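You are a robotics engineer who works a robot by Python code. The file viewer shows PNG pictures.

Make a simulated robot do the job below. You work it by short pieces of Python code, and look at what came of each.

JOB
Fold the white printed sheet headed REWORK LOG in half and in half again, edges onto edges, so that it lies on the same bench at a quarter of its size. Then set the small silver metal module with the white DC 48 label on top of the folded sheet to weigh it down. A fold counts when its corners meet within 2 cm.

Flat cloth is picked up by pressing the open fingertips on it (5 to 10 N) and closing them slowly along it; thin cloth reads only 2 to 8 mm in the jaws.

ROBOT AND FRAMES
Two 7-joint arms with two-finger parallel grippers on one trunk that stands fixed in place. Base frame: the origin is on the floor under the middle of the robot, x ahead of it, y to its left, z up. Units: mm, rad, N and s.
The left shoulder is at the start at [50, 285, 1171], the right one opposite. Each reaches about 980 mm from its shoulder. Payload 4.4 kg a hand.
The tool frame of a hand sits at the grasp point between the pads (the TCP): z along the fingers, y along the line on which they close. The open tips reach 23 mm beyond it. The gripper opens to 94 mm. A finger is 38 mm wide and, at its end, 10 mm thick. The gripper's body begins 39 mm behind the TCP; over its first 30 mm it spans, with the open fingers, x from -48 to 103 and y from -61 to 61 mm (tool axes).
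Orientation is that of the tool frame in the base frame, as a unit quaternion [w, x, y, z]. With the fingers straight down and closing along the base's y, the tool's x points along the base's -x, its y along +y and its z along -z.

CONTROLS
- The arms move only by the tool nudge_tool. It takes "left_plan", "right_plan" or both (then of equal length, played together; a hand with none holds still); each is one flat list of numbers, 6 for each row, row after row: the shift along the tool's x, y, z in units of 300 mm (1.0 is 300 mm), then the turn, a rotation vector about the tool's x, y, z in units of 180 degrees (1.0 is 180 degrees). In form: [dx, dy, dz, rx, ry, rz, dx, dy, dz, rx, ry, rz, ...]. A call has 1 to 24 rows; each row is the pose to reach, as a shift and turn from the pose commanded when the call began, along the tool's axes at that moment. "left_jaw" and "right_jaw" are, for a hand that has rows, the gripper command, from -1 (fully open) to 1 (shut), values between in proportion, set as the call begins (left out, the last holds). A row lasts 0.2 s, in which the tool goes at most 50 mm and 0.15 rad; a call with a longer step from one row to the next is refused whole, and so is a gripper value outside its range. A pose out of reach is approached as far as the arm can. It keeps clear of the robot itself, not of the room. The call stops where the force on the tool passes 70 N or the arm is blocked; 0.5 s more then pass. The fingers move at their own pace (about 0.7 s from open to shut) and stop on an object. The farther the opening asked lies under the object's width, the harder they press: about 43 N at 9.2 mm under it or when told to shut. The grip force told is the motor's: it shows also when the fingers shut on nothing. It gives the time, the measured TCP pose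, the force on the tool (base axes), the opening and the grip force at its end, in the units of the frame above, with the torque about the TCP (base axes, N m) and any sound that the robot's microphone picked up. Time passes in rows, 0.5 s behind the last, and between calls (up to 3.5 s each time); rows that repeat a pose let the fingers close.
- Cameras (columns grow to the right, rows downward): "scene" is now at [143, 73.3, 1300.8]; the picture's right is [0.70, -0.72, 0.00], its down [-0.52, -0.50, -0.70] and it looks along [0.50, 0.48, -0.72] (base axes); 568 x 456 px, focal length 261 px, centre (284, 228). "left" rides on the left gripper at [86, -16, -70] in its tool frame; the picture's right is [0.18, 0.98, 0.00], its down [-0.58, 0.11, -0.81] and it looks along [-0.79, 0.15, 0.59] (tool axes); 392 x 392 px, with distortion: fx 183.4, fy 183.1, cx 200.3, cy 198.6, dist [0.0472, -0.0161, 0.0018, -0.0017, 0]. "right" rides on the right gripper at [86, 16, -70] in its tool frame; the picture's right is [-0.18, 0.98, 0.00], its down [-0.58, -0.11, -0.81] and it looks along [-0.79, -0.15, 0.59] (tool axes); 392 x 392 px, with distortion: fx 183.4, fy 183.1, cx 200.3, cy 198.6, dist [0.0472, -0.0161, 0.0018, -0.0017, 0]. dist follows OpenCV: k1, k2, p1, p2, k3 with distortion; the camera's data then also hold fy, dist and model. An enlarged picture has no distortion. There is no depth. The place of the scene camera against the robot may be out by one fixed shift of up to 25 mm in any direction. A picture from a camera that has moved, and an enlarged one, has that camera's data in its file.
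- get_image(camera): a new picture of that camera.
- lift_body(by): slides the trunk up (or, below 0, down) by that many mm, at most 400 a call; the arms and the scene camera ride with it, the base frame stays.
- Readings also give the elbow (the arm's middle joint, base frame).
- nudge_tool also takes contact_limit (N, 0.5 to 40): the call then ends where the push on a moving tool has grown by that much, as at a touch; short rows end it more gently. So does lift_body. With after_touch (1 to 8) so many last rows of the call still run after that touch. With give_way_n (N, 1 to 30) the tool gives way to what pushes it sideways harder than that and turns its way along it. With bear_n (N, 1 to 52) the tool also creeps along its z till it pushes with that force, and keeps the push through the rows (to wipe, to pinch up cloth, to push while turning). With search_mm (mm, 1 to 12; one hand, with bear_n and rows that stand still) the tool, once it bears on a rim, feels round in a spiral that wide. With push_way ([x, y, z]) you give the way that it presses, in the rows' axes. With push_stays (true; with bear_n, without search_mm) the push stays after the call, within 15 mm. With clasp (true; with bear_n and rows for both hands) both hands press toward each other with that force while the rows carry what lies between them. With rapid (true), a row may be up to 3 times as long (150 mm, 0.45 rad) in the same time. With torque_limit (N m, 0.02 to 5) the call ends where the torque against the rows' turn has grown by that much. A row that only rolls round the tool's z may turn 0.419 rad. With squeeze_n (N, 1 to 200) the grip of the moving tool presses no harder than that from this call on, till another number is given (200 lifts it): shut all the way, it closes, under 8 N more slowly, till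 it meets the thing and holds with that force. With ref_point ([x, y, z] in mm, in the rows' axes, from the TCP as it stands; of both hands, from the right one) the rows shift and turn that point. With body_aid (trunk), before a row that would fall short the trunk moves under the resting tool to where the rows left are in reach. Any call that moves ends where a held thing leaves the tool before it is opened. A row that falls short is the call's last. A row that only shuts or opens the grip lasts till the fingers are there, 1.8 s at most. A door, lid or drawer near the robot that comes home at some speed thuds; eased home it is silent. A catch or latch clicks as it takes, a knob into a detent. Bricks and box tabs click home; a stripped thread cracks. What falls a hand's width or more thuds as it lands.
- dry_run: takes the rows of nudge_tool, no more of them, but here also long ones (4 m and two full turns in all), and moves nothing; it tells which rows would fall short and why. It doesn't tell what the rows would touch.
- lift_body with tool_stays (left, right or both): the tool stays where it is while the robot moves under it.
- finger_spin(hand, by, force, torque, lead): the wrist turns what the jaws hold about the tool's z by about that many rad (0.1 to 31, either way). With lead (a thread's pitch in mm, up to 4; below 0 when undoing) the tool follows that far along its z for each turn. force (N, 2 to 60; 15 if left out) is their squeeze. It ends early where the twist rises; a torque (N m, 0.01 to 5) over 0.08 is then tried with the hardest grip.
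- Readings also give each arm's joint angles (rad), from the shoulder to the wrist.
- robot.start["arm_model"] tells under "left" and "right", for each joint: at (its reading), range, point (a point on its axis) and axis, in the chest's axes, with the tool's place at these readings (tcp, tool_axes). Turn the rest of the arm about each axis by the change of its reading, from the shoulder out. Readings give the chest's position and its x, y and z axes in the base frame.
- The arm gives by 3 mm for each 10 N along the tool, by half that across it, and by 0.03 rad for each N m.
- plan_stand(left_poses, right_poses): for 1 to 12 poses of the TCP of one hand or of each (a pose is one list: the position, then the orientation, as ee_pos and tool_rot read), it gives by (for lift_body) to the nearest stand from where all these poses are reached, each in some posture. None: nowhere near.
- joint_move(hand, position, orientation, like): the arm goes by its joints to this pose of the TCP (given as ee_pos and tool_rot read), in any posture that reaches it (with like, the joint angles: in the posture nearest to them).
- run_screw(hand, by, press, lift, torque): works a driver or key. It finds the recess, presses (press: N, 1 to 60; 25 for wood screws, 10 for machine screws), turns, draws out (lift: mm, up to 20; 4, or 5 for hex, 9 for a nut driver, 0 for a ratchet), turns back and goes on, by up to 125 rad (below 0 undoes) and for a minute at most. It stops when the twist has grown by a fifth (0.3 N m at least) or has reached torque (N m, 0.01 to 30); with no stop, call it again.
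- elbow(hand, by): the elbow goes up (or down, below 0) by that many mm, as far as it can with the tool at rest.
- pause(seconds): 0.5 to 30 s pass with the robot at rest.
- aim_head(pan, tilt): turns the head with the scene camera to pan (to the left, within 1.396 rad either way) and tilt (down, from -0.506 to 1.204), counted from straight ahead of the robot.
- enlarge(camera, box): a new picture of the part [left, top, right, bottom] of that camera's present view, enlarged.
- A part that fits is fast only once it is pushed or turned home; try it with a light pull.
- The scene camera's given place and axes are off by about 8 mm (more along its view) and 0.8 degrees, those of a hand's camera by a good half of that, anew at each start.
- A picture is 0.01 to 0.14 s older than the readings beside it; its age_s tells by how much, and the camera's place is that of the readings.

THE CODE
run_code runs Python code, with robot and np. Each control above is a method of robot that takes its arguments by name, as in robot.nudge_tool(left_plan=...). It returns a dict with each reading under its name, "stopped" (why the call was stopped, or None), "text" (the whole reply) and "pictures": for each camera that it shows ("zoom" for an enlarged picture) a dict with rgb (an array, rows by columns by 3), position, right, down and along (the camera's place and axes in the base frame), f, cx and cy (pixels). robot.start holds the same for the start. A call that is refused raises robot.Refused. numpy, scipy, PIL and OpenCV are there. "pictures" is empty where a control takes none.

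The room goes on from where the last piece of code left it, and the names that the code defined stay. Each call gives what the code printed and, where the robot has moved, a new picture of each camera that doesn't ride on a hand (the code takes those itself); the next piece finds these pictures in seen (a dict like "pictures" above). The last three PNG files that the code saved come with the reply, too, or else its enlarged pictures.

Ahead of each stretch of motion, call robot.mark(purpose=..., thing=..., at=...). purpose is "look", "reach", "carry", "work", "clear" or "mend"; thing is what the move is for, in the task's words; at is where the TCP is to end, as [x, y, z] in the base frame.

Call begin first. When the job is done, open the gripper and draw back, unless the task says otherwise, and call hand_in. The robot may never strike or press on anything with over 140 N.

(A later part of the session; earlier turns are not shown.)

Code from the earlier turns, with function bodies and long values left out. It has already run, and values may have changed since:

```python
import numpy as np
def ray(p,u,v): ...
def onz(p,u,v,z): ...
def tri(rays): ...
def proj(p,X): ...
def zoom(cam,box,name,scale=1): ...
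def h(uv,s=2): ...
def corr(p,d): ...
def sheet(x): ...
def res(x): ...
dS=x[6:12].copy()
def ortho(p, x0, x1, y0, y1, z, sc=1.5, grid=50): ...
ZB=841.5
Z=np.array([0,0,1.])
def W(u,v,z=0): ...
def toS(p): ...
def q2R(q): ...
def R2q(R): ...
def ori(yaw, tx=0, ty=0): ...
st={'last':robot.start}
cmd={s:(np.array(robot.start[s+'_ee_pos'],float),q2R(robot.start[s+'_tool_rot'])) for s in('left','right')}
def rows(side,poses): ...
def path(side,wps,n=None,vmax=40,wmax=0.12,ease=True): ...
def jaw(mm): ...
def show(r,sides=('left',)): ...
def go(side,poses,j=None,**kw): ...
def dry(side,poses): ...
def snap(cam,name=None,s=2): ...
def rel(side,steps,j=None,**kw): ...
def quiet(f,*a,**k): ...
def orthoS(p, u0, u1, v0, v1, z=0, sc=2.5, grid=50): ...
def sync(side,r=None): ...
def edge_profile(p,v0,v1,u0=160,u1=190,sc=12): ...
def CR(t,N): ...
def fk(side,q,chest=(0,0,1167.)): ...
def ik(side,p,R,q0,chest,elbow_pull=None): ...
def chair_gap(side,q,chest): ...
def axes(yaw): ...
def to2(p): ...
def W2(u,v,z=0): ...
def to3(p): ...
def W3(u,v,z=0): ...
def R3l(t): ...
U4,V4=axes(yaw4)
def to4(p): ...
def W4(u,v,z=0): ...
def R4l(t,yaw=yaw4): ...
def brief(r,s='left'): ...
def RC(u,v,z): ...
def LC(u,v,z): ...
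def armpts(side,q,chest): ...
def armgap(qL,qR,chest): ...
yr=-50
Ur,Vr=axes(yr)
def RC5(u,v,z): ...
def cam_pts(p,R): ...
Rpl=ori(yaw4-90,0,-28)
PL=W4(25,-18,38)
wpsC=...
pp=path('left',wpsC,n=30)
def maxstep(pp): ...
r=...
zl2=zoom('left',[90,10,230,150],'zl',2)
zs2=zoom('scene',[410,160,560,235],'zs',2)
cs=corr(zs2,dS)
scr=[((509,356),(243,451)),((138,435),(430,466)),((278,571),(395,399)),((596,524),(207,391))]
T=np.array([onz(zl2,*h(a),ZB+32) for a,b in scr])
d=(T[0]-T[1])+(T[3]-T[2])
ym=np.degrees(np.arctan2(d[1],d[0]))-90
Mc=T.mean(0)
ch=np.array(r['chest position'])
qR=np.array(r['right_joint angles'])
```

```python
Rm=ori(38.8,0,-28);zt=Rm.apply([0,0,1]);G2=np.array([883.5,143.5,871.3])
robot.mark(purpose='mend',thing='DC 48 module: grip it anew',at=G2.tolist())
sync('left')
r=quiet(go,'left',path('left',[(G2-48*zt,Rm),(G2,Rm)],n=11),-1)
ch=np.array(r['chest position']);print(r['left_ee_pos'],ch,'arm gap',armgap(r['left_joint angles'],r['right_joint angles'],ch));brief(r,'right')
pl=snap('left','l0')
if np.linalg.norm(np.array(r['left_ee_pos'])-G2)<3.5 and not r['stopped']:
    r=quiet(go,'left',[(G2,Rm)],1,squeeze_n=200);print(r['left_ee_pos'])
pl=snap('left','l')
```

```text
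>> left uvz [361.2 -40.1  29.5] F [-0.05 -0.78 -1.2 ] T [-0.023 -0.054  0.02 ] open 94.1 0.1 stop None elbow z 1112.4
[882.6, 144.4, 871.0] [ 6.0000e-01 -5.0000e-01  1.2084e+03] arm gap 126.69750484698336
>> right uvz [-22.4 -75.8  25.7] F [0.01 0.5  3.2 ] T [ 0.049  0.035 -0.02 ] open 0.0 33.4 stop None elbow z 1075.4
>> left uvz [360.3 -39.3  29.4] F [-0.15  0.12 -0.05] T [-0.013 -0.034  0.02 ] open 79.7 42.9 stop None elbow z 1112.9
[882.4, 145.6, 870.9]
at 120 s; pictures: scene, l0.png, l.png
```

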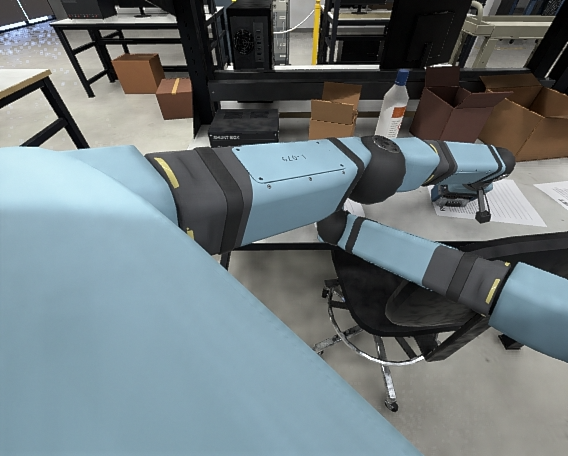

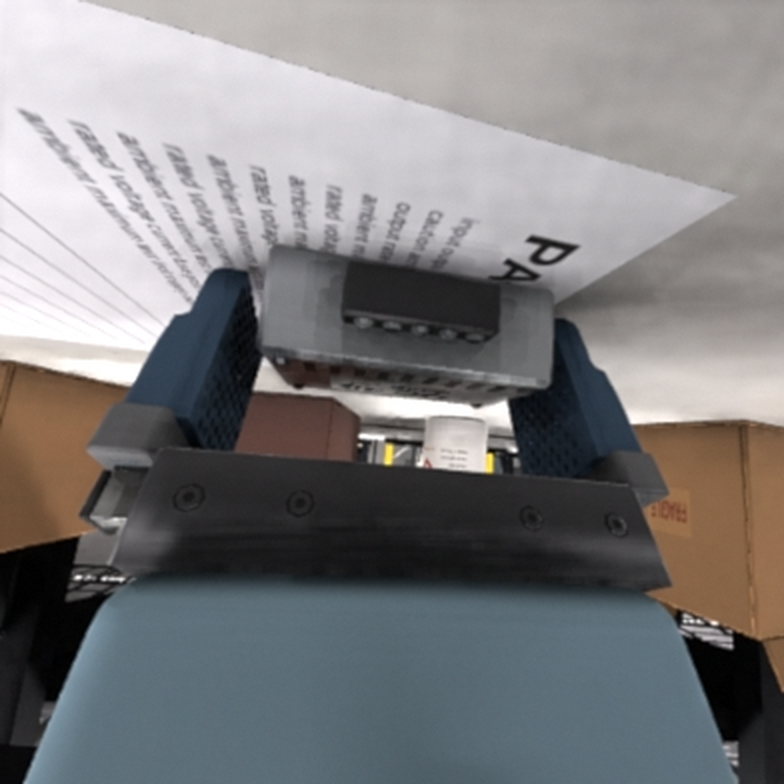

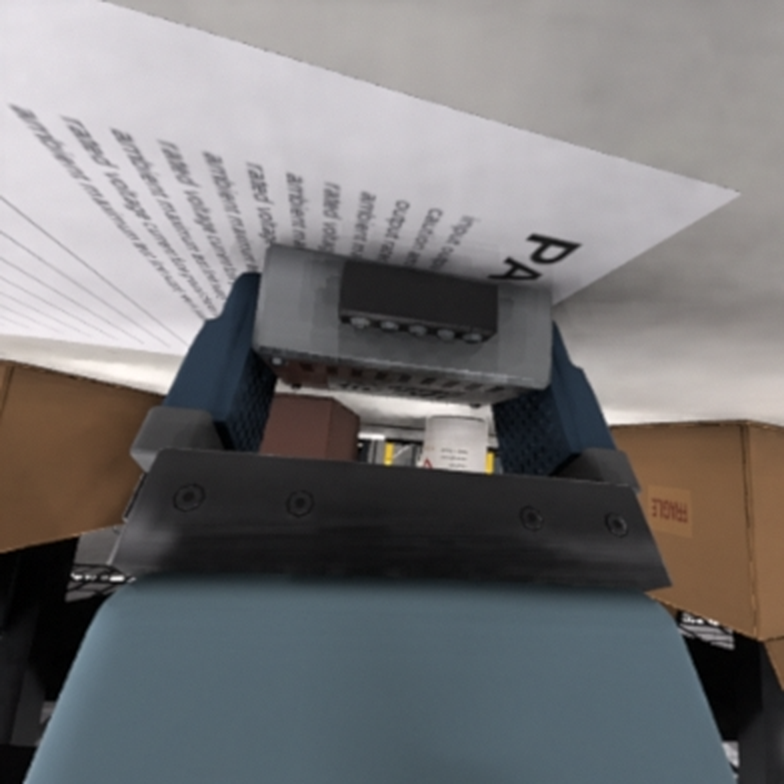

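```python
PL=W4(25,-18,32)
robot.mark(purpose='carry',thing='DC 48 module, onto the folded sheet',at=PL.tolist())
r=quiet(go,'left',[(G2+d,Rm) for d in np.array([[-1,0,4],[-2,0,11],[-5,0,21],[-10,0,34]])])
pl=snap('left','l0')
if not r['stopped'] and r['left_opening']>78:
    wpsC=[(G2+[-35,2,66],ori(30,0,-28)),(np.array([790,225,965.]),ori(-12,0,-28)),(np.array([705,305,958.]),ori(-72,0,-28)),(PL+14*V4+46*Z,Rpl)]
    pp=path('left',wpsC,n=24);print(maxstep(pp))
    r=quiet(go,'left',pp);brief(r,'right')
pl=snap('left','l');pr=snap('right','r')
```

```text
>> left uvz [352.8 -45.7  62.4] F [-0.23 -0.54 -2.1 ] T [-0.002 -0.014  0.   ] open 79.7 42.8 stop None elbow z 1144.0
(np.float64(24.632641980835157), 0.1284063663967264)
>> left uvz [25.3 -3.2 77.9] F [ 0.47  0.71 -1.1 ] T [0.016 0.012 0.   ] open 79.7 43.3 stop None elbow z 1152.6
>> right uvz [-22.6 -75.7  25.2] F [-0.6  -0.19  4.3 ] T [0.065 0.047 0.02 ] open 0.0 33.7 stop None elbow z 1075.8
at 127 s; pictures: scene, l0.png, l.png, r.png
```

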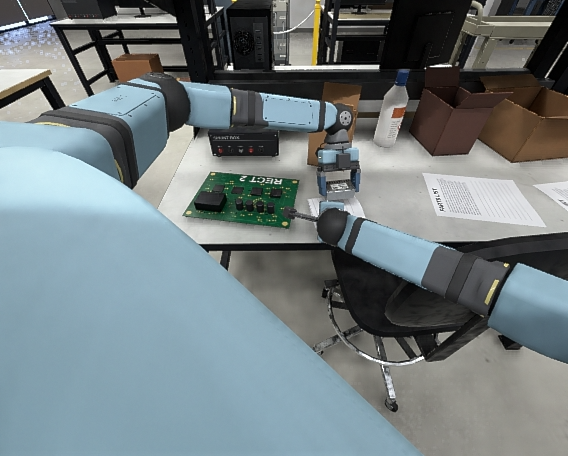

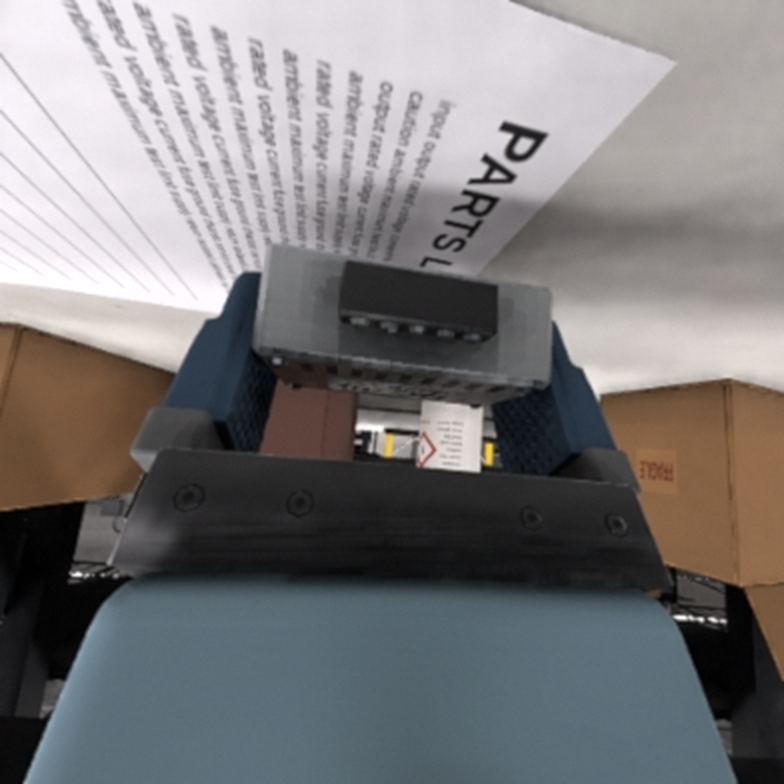

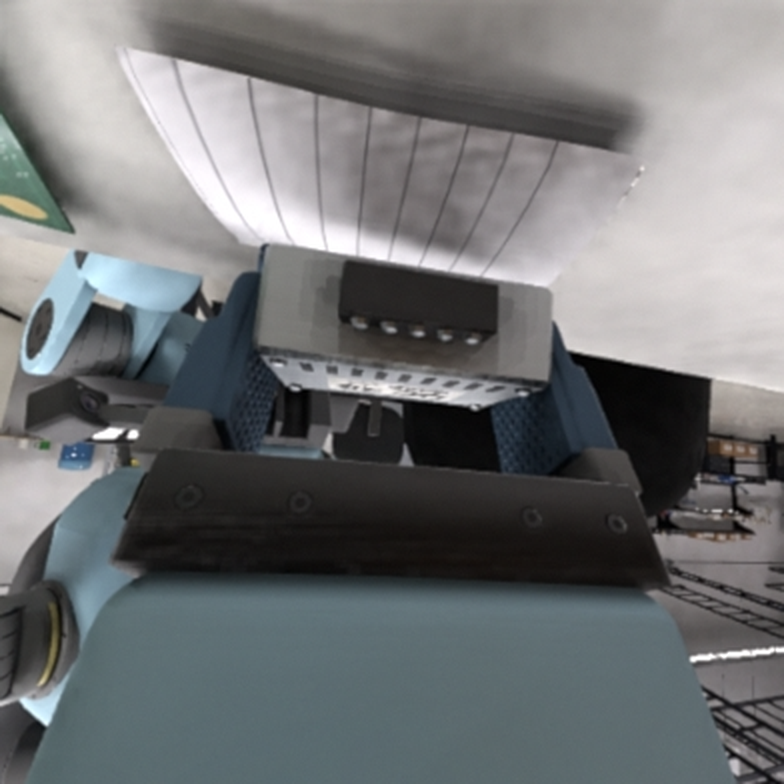

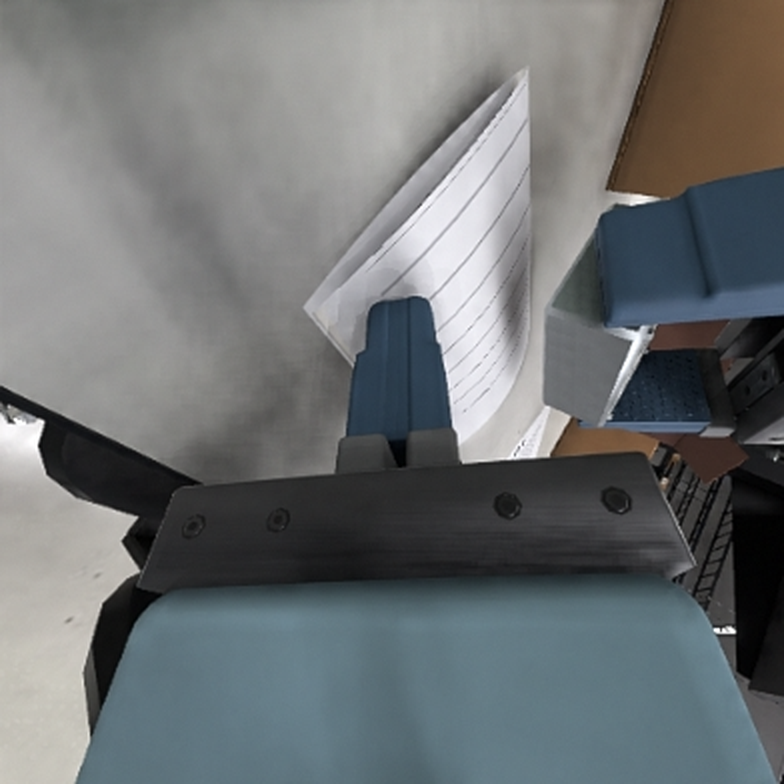

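```python
X,e=tri([ray(pl,*h((117,46))),ray(pr,*h((528,67)))]);print('crease corner',to4(X).round(1),e)
print('other end',to4(onz(pl,*h((643,164)),X[2])).round(1),'edge corner',to4(onz(pr,*h((304,306)),ZB)).round(1))
print('module near bottom corner',to4(onz(pr,*h((547,312)),r['left_ee_pos'][2]-29.4)).round(1))
PL=W4(24,-19,32)
robot.mark(purpose='carry',thing='DC 48 module, onto the folded sheet',at=PL.tolist())
r=quiet(go,'left',path('left',[(PL+1*V4+22*Z,Rpl),(PL+10*Z,Rpl)],n=6));brief(r,'right')
pl=snap('left','l');pr=snap('right','r')
```

```text
crease corner [-46.3  24.3  15. ] [3.2, 3.2]
other end [81.2 26.2 15. ] edge corner [-44.5 -76.4   0. ]
module near bottom corner [ -6.7 -31.   48.5]
>> left uvz [ 23.3 -17.7  42.2] F [1.01 0.48 1.6 ] T [-0.016 -0.012 -0.02 ] open 79.7 42.9 stop None elbow z 1135.4
>> right uvz [-21.5 -75.   23.6] F [-0.49 -0.85  2.  ] T [-0.008 -0.006  0.04 ] open 0.0 33.5 stop None elbow z 1076.1
at 128 s; pictures: scene, l.png, r.png
```

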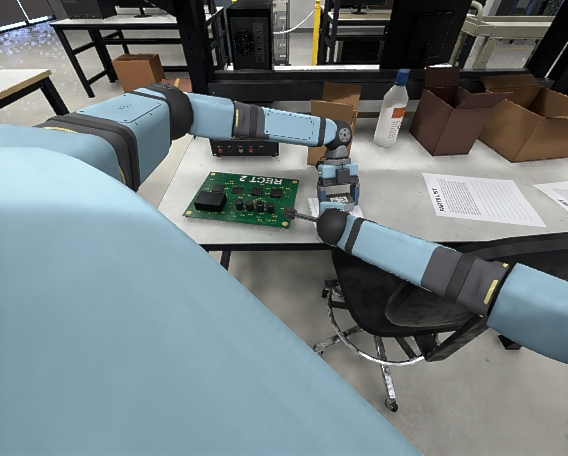

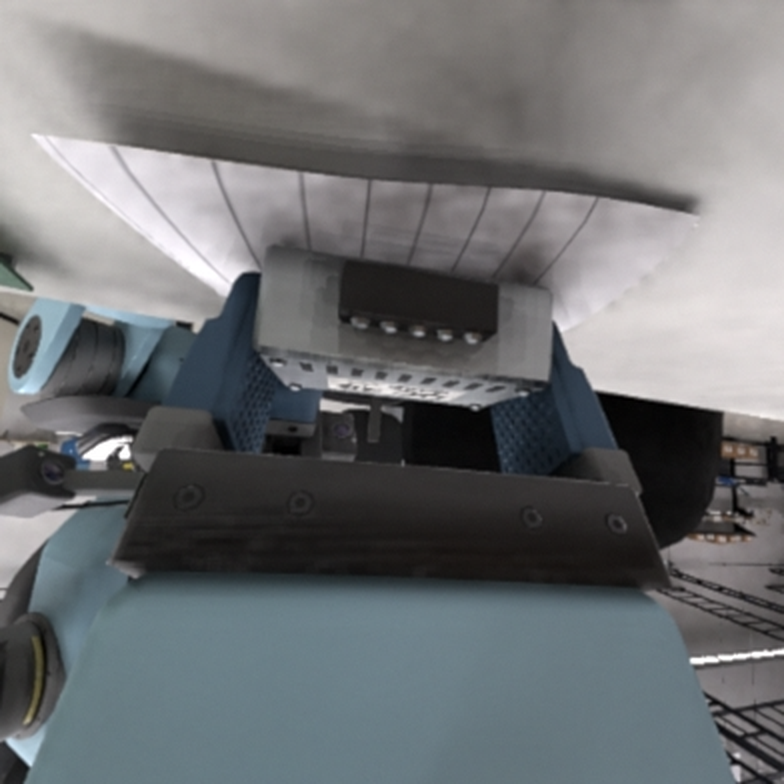

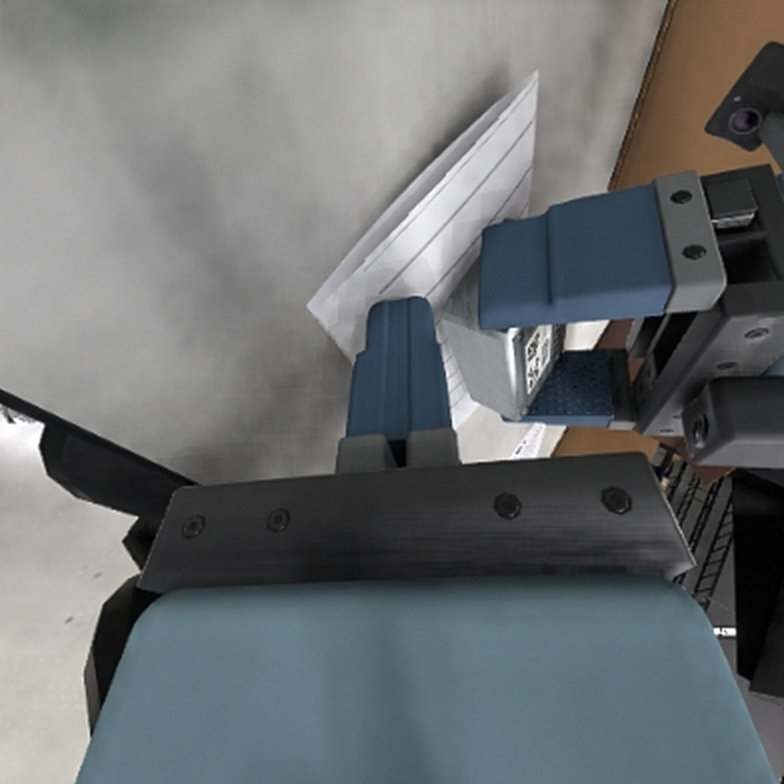

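```python
sync('right');pR,RR=cmd['right']
robot.mark(purpose='clear',thing='REWORK LOG sheet, open edge',at=(pR-62*Vr+62*Z).tolist())
r=quiet(go,'right',path('right',[(pR-6*Vr+14*Z,RR),(pR-62*Vr+62*Z,ori(yr,-44))],vmax=22));brief(r,'left')
pr=snap('right','r0')
robot.mark(purpose='carry',thing='DC 48 module, onto the folded sheet',at=PL.tolist())
r=quiet(go,'left',[(PL+z*Z,Rpl) for z in (7,4,1,-1)],contact_limit=6)
pl=snap('left','l');pr=snap('right','r')
```

```text
>> right uvz [ -36.7 -135.2   84.8] F [-0.51  0.37 -0.8 ] T [-0.002 -0.014  0.   ] open 0.0 33.5 stop None elbow z 1115.9
>> left uvz [ 23.1 -17.9  42. ] F [-0.08 -0.06  2.6 ] T [-0.001  0.036  0.02 ] open 79.7 42.8 stop None elbow z 1135.4
>> left uvz [ 24.3 -17.4  38.2] F [-0.68  0.25  5.3 ] T [ 0.054  0.027 -0.02 ] open 79.7 42.7 stop stopped in row 4 (left hand): the force on the tool changed by as much as was asked; the commanded pose now lies on the row's line, as far along as the tool got elbow z 1136.2
at 132 s; pictures: scene, r0.png, l.png, r.png
```

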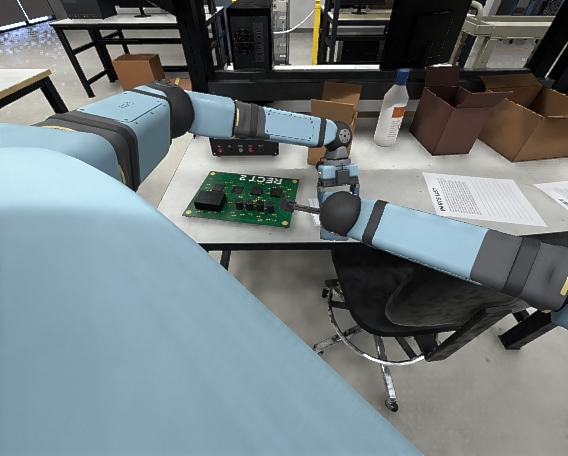

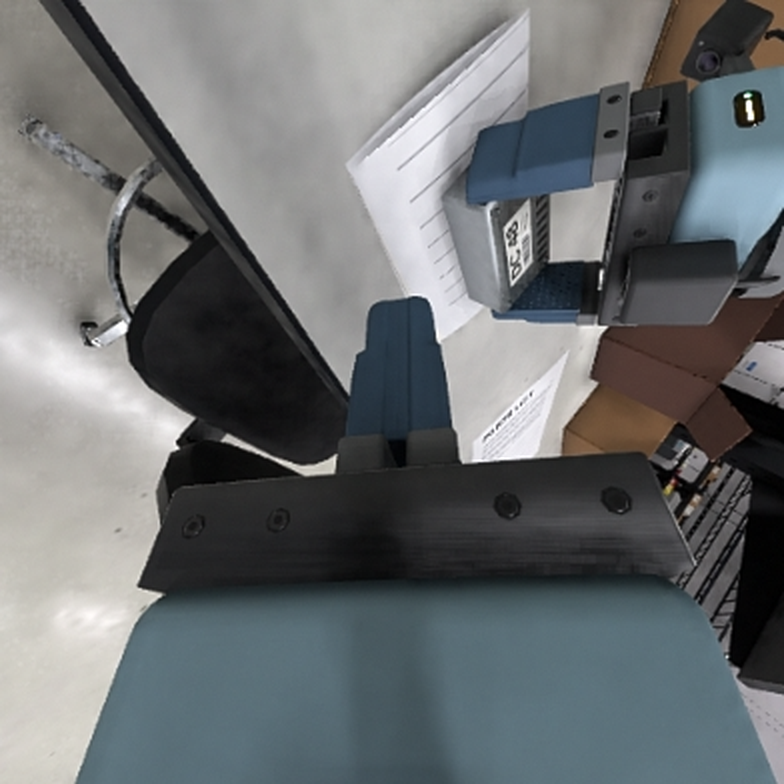

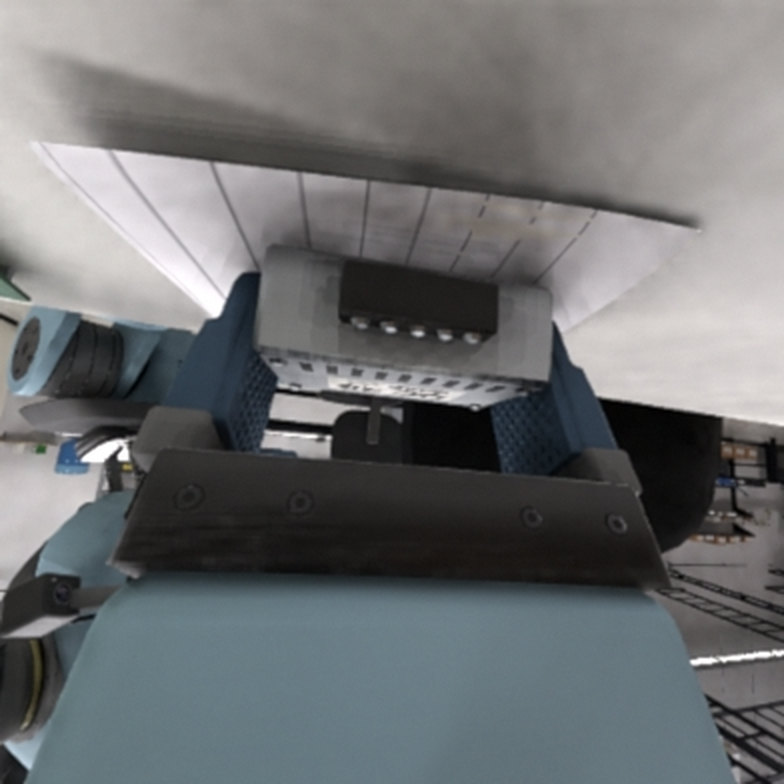

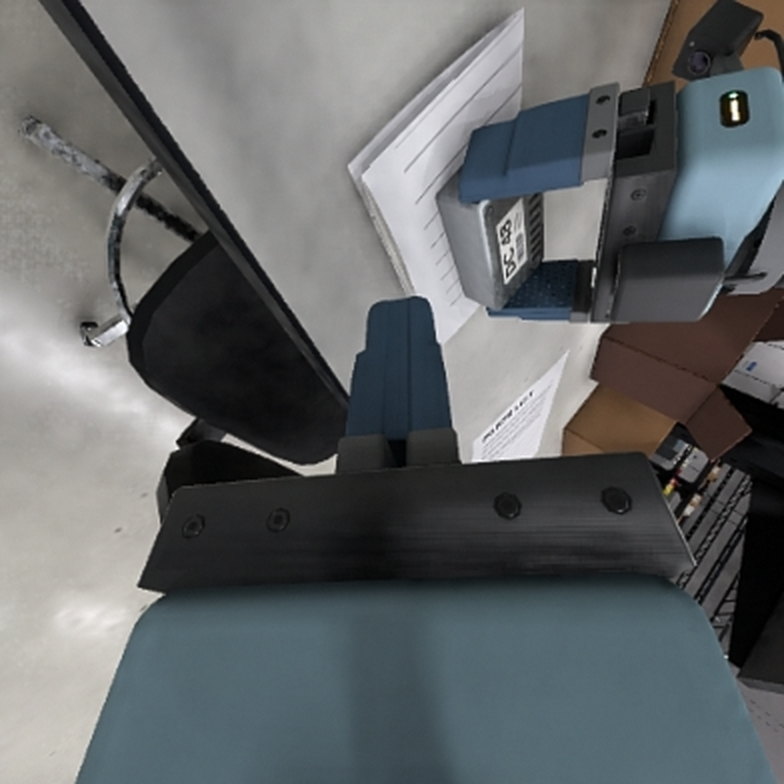

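```python
zr=zoom('right',[160,0,290,130],'zr',2)
zr2=zoom('right',[180,90,280,190],'zr2',2)
zl=zoom('left',[0,40,392,200],'zl',2)
```

```text
at 132 s; pictures: zr.png, zr2.png, zl.png
```

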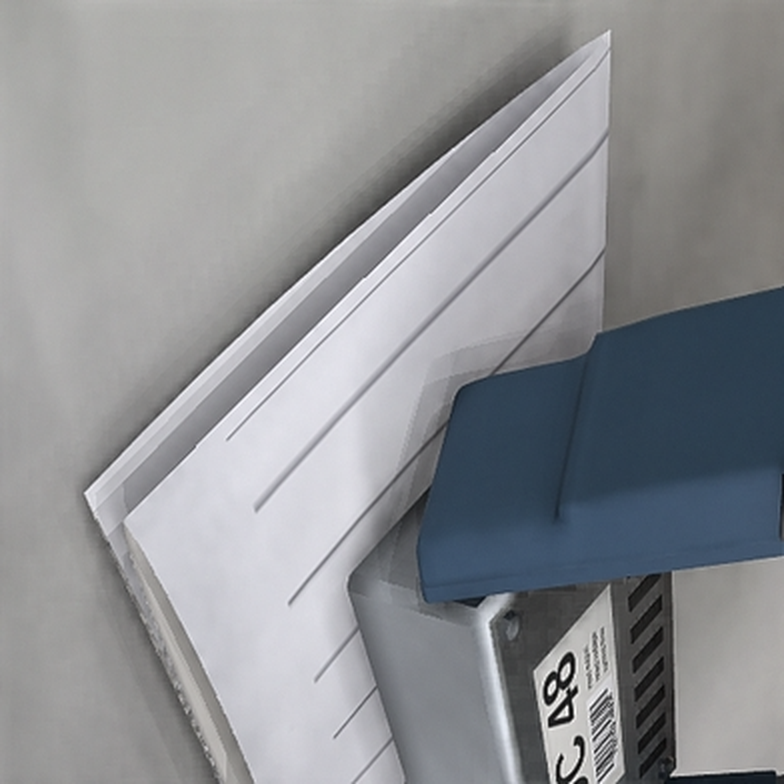

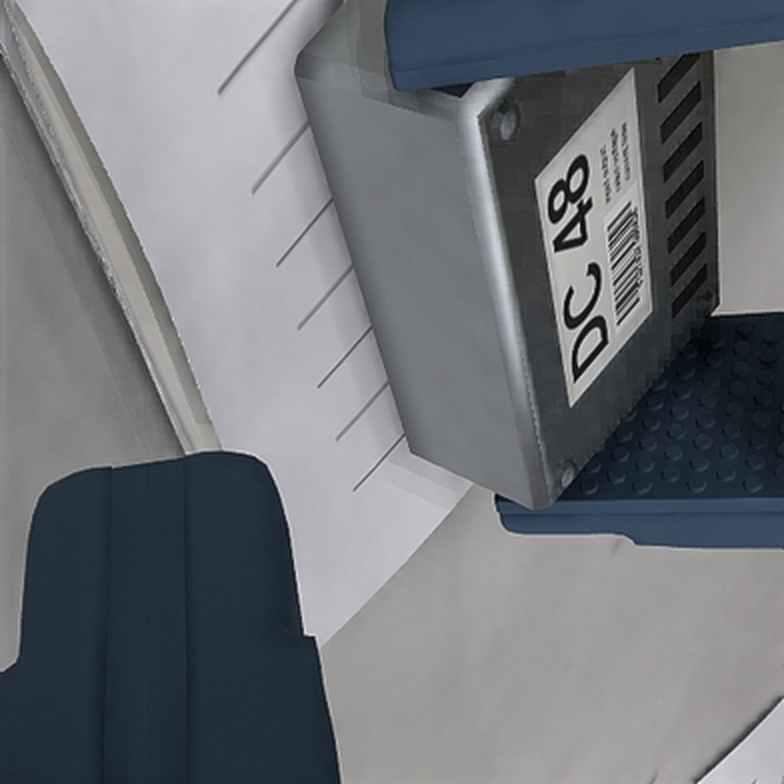

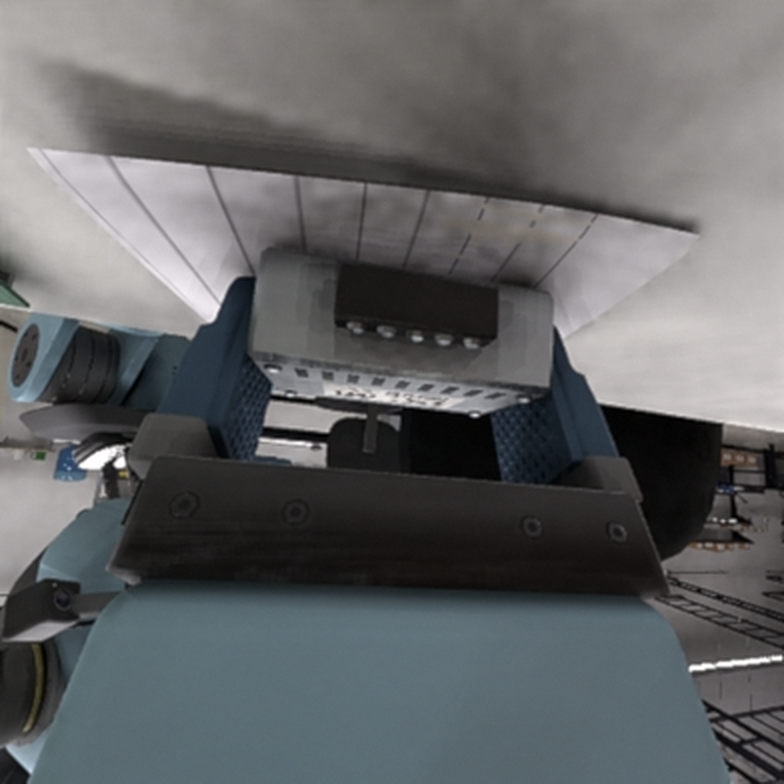

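```python
robot.mark(purpose='work',thing='DC 48 module: seat it on the folded sheet',at=W4(24,-18,34).tolist())
down=Rpl.inv().apply([0,0,-1]).tolist()
r=quiet(rel,'left',[(-Z*2,Z*0),(-Z*4,Z*0),(-Z*5,Z*0),(-Z*5,Z*0),(-Z*5,Z*0)],bear_n=12,push_way=down)
pr=snap('right','r0')
r=quiet(rel,'left',[(Z*3,Z*0),(Z*6,Z*0),(Z*8,Z*0),(Z*8,Z*0),(Z*8,Z*0)])
pl=snap('left','l');pr=snap('right','r')
```

```text
>> left uvz [ 23.7 -17.1  34.7] F [-2.24 -0.42 10.81] T [-0.018 -0.026 -0.02 ] open 79.7 43.4 stop None elbow z 1137.4
>> left uvz [ 24.5 -16.6  39.2] F [ 0.9  -0.17  3.34] T [-0.01  0.03 -0.02] open 79.7 43.4 stop None elbow z 1135.7
at 134 s; pictures: scene, r0.png, l.png, r.png
```

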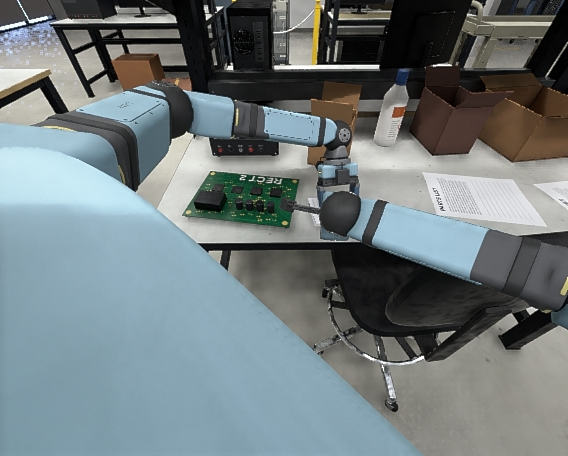

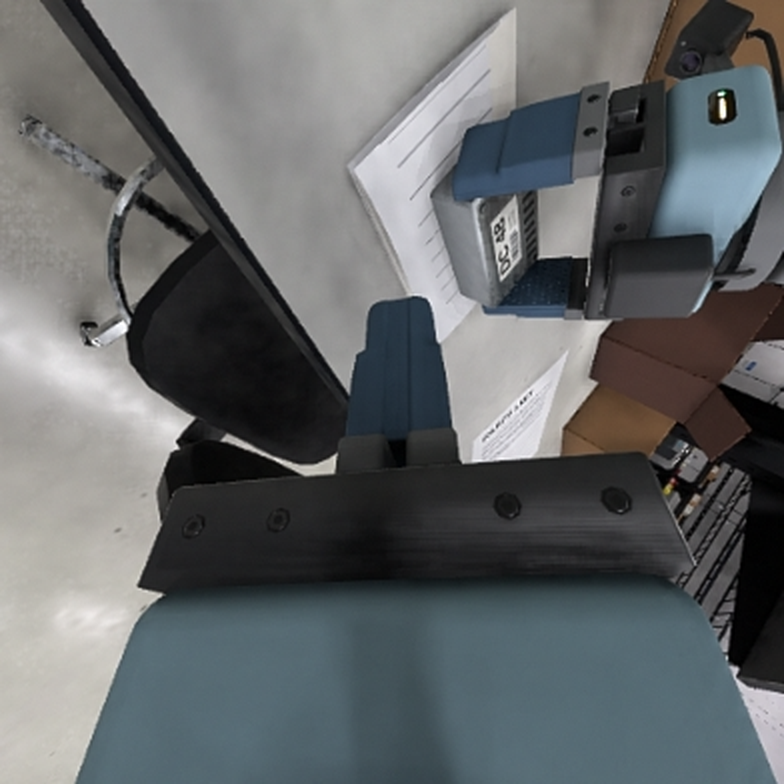

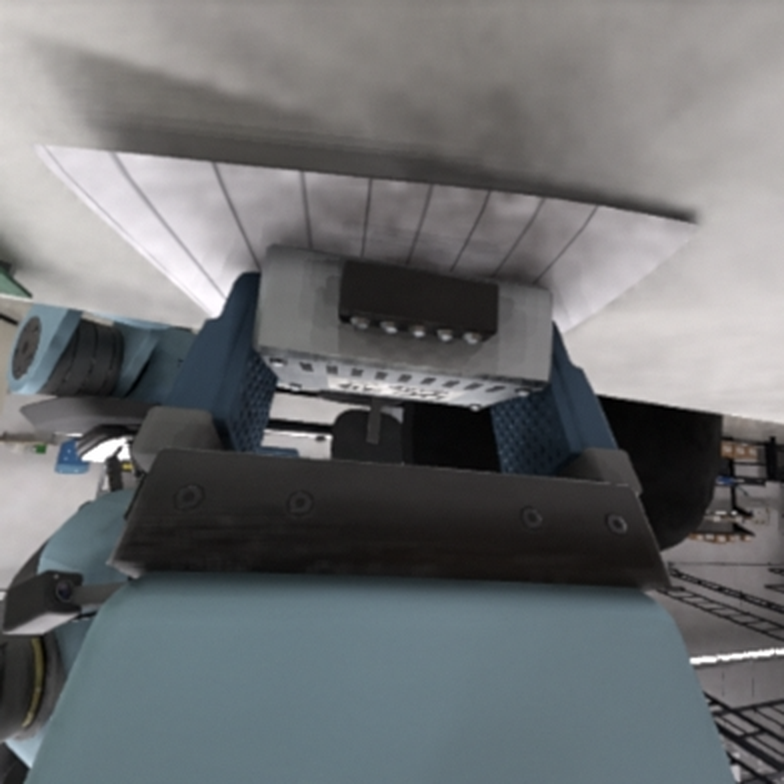

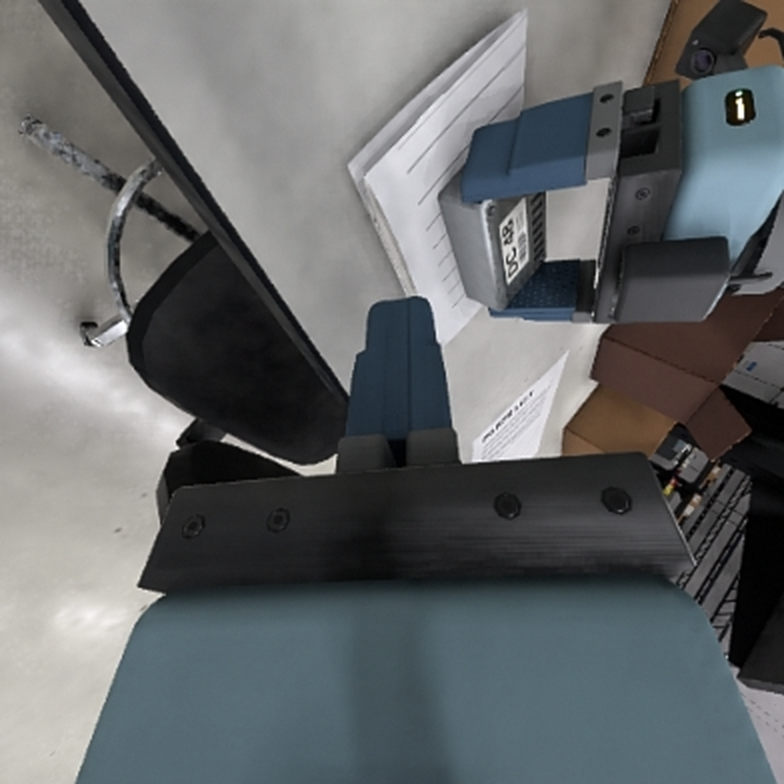

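```python
robot.mark(purpose='clear',thing='DC 48 module',at=W4(24,10,130).tolist())
r=quiet(rel,'left',[(Z*2,Z*0),(Z*4.5,Z*0),(Z*4.5,Z*0),(Z*4.5,Z*0)])
r=quiet(rel,'left',[(Z*0,Z*0)]*2,-1)
pl=snap('left','l');pr=snap('right','r')
zr=zoom('right',[160,0,320,180],'zr',2)
```

```text
>> left uvz [ 22.4 -17.   43.5] F [ 0.58 -0.69  1.66] T [0.022 0.004 0.   ] open 79.7 42.9 stop None elbow z 1139.7
>> left uvz [ 22.3 -17.9  42.6] F [0.24 0.   1.3 ] T [ 0.017  0.062 -0.04 ] open 94.1 0.0 stop None elbow z 1136.8
at 139 s; pictures: scene, l.png, r.png, zr.png
```

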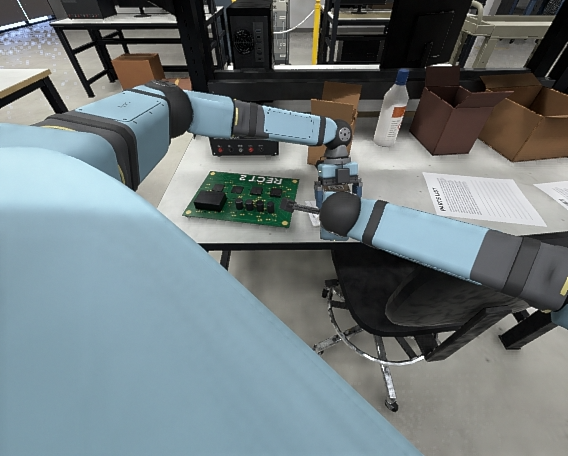

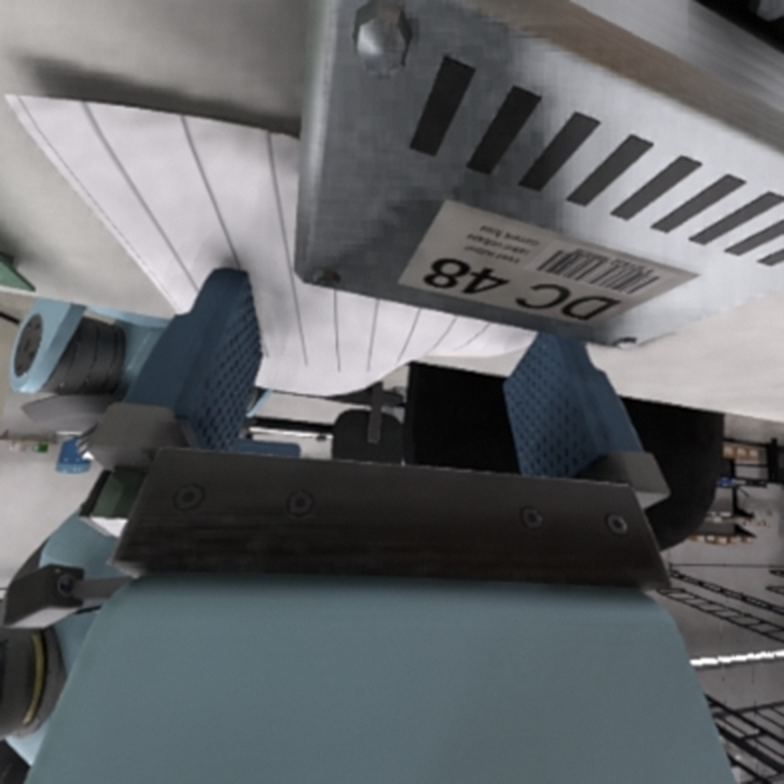

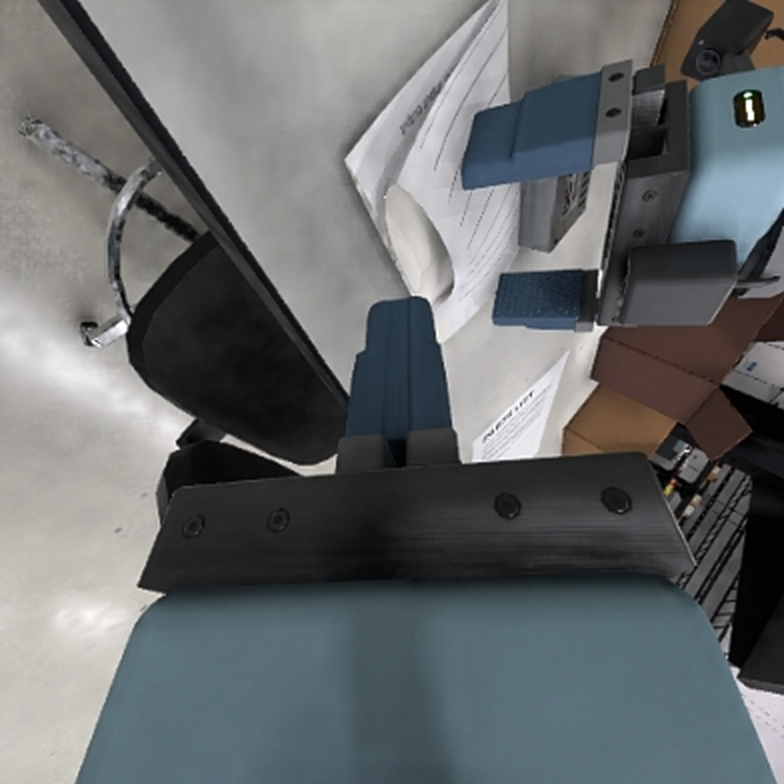

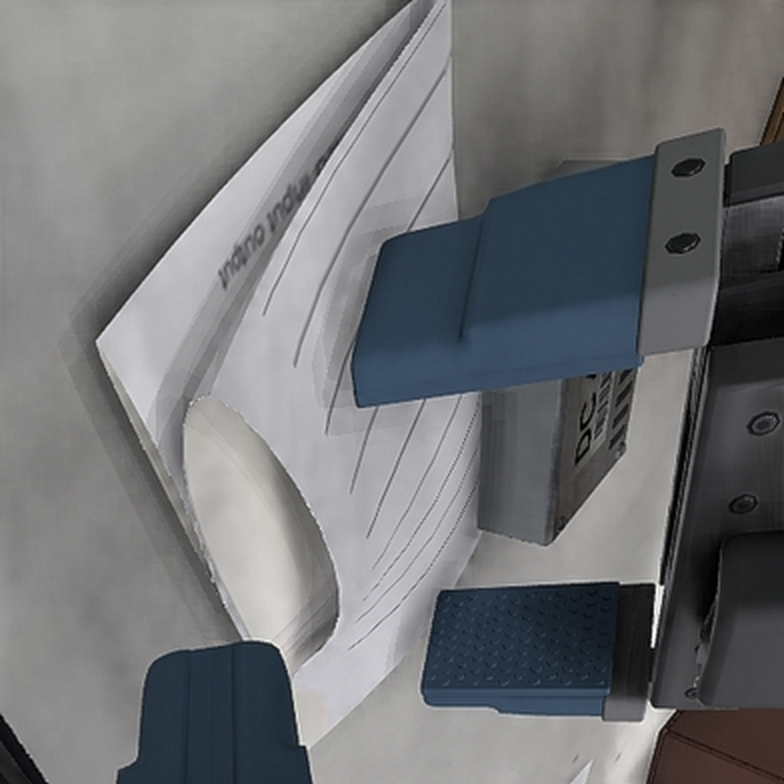

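```python
print(st['last']['text'][-300:])
robot.mark(purpose='mend',thing='REWORK LOG sheet and the DC 48 module that slid off it',at=W4(22,-18,62).tolist())
sync('left');p0,Ra=cmd['left']
r=quiet(go,'left',[(p0+z*Z,Ra) for z in (4,9,14,18)]+[(p0+18*Z,Ra)]*2)
pl=snap('left','l');pr=snap('right','r')
zr=zoom('right',[150,0,320,180],'zr',2)
```

```text
4, -0.314]
right_elbow: [439.5, -164.2, 1116.7]
left joints allow a turn about the tool's z of: [1.222, -5.061]
trunk travel left (down, up): [-287.0, 277.0]
chest position: [1.1, 0.4, 1207.8]
chest axes: [[1.0, 0.0, 0.0001], [0.0, 1.0, 0.0001], [-0.0001, -0.0001, 1.0]]
head pan, tilt: [0.77, 0.801]
>> left uvz [ 23.3 -17.8  59.5] F [ 0.09 -0.18  0.4 ] T [ 0.007 -0.044 -0.01 ] open 94.1 0.0 stop None elbow z 1146.5
at 142 s; pictures: scene, l.png, r.png, zr.png
```

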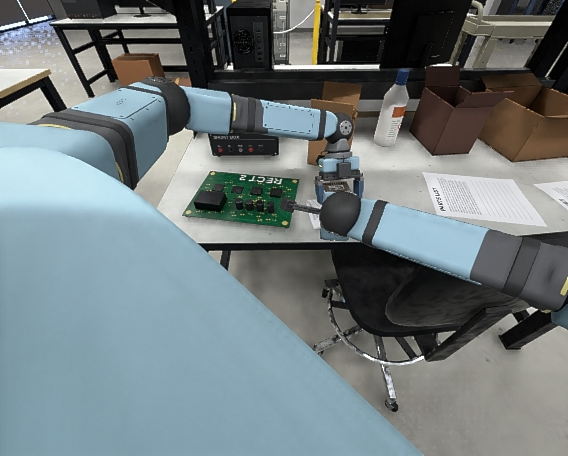

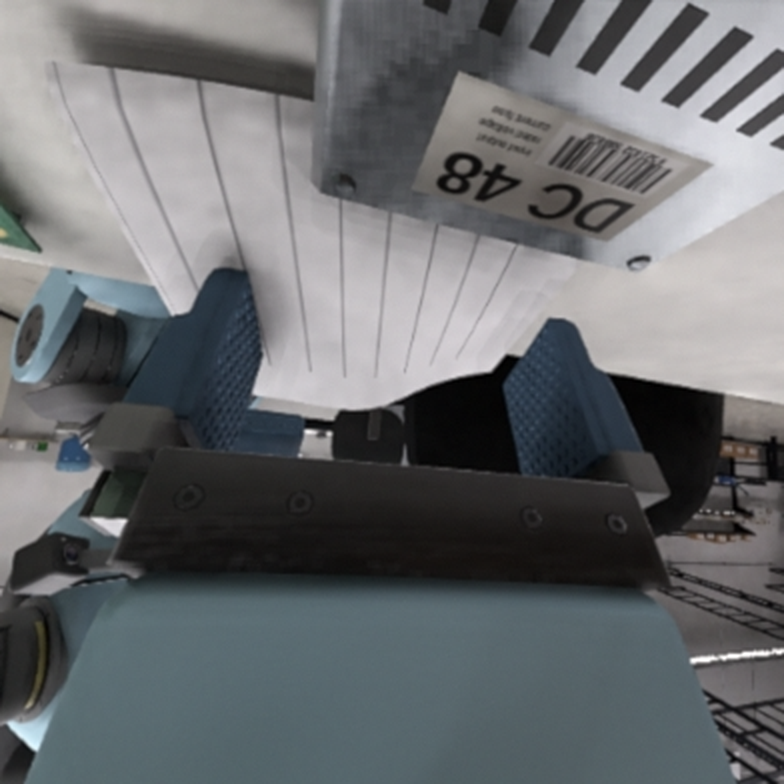

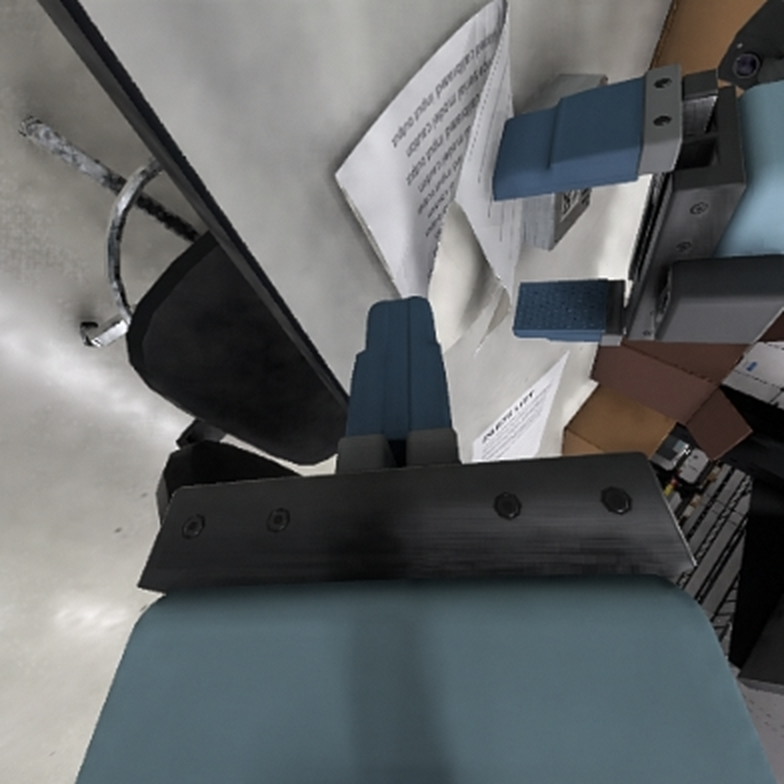

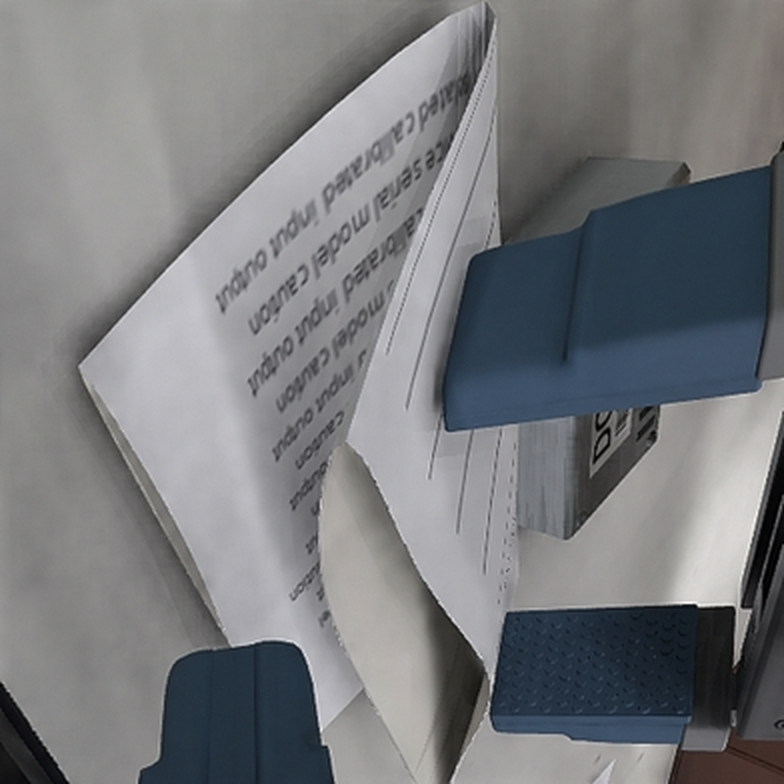

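```python
import inspect
a=snap('scene','s.png'); b=snap('left','l.png'); c=snap('right','r.png')
print(cmd)
```

```text
{'left': (array([621.5, 361.6, 902.1]), Rotation.from_matrix(array([[ 5.19109623e-01,  8.08120566e-01, -2.78327776e-01],
                            [ 7.12737284e-01, -5.89016737e-01, -3.80873794e-01],
                            [-4.71731664e-01, -6.59331438e-04, -8.81741914e-01]]))), 'right': (array([505.00524453, 301.2471682 , 927.1       ]), Rotation.from_matrix(array([[-0.64278761,  0.55104626,  0.53213918],
                            [ 0.76604444,  0.46238271,  0.44651779],
                            [ 0.        ,  0.69465837, -0.7193398 ]])))}
at 142 s; pictures: s.png.png, l.png.png, r.png.png
```

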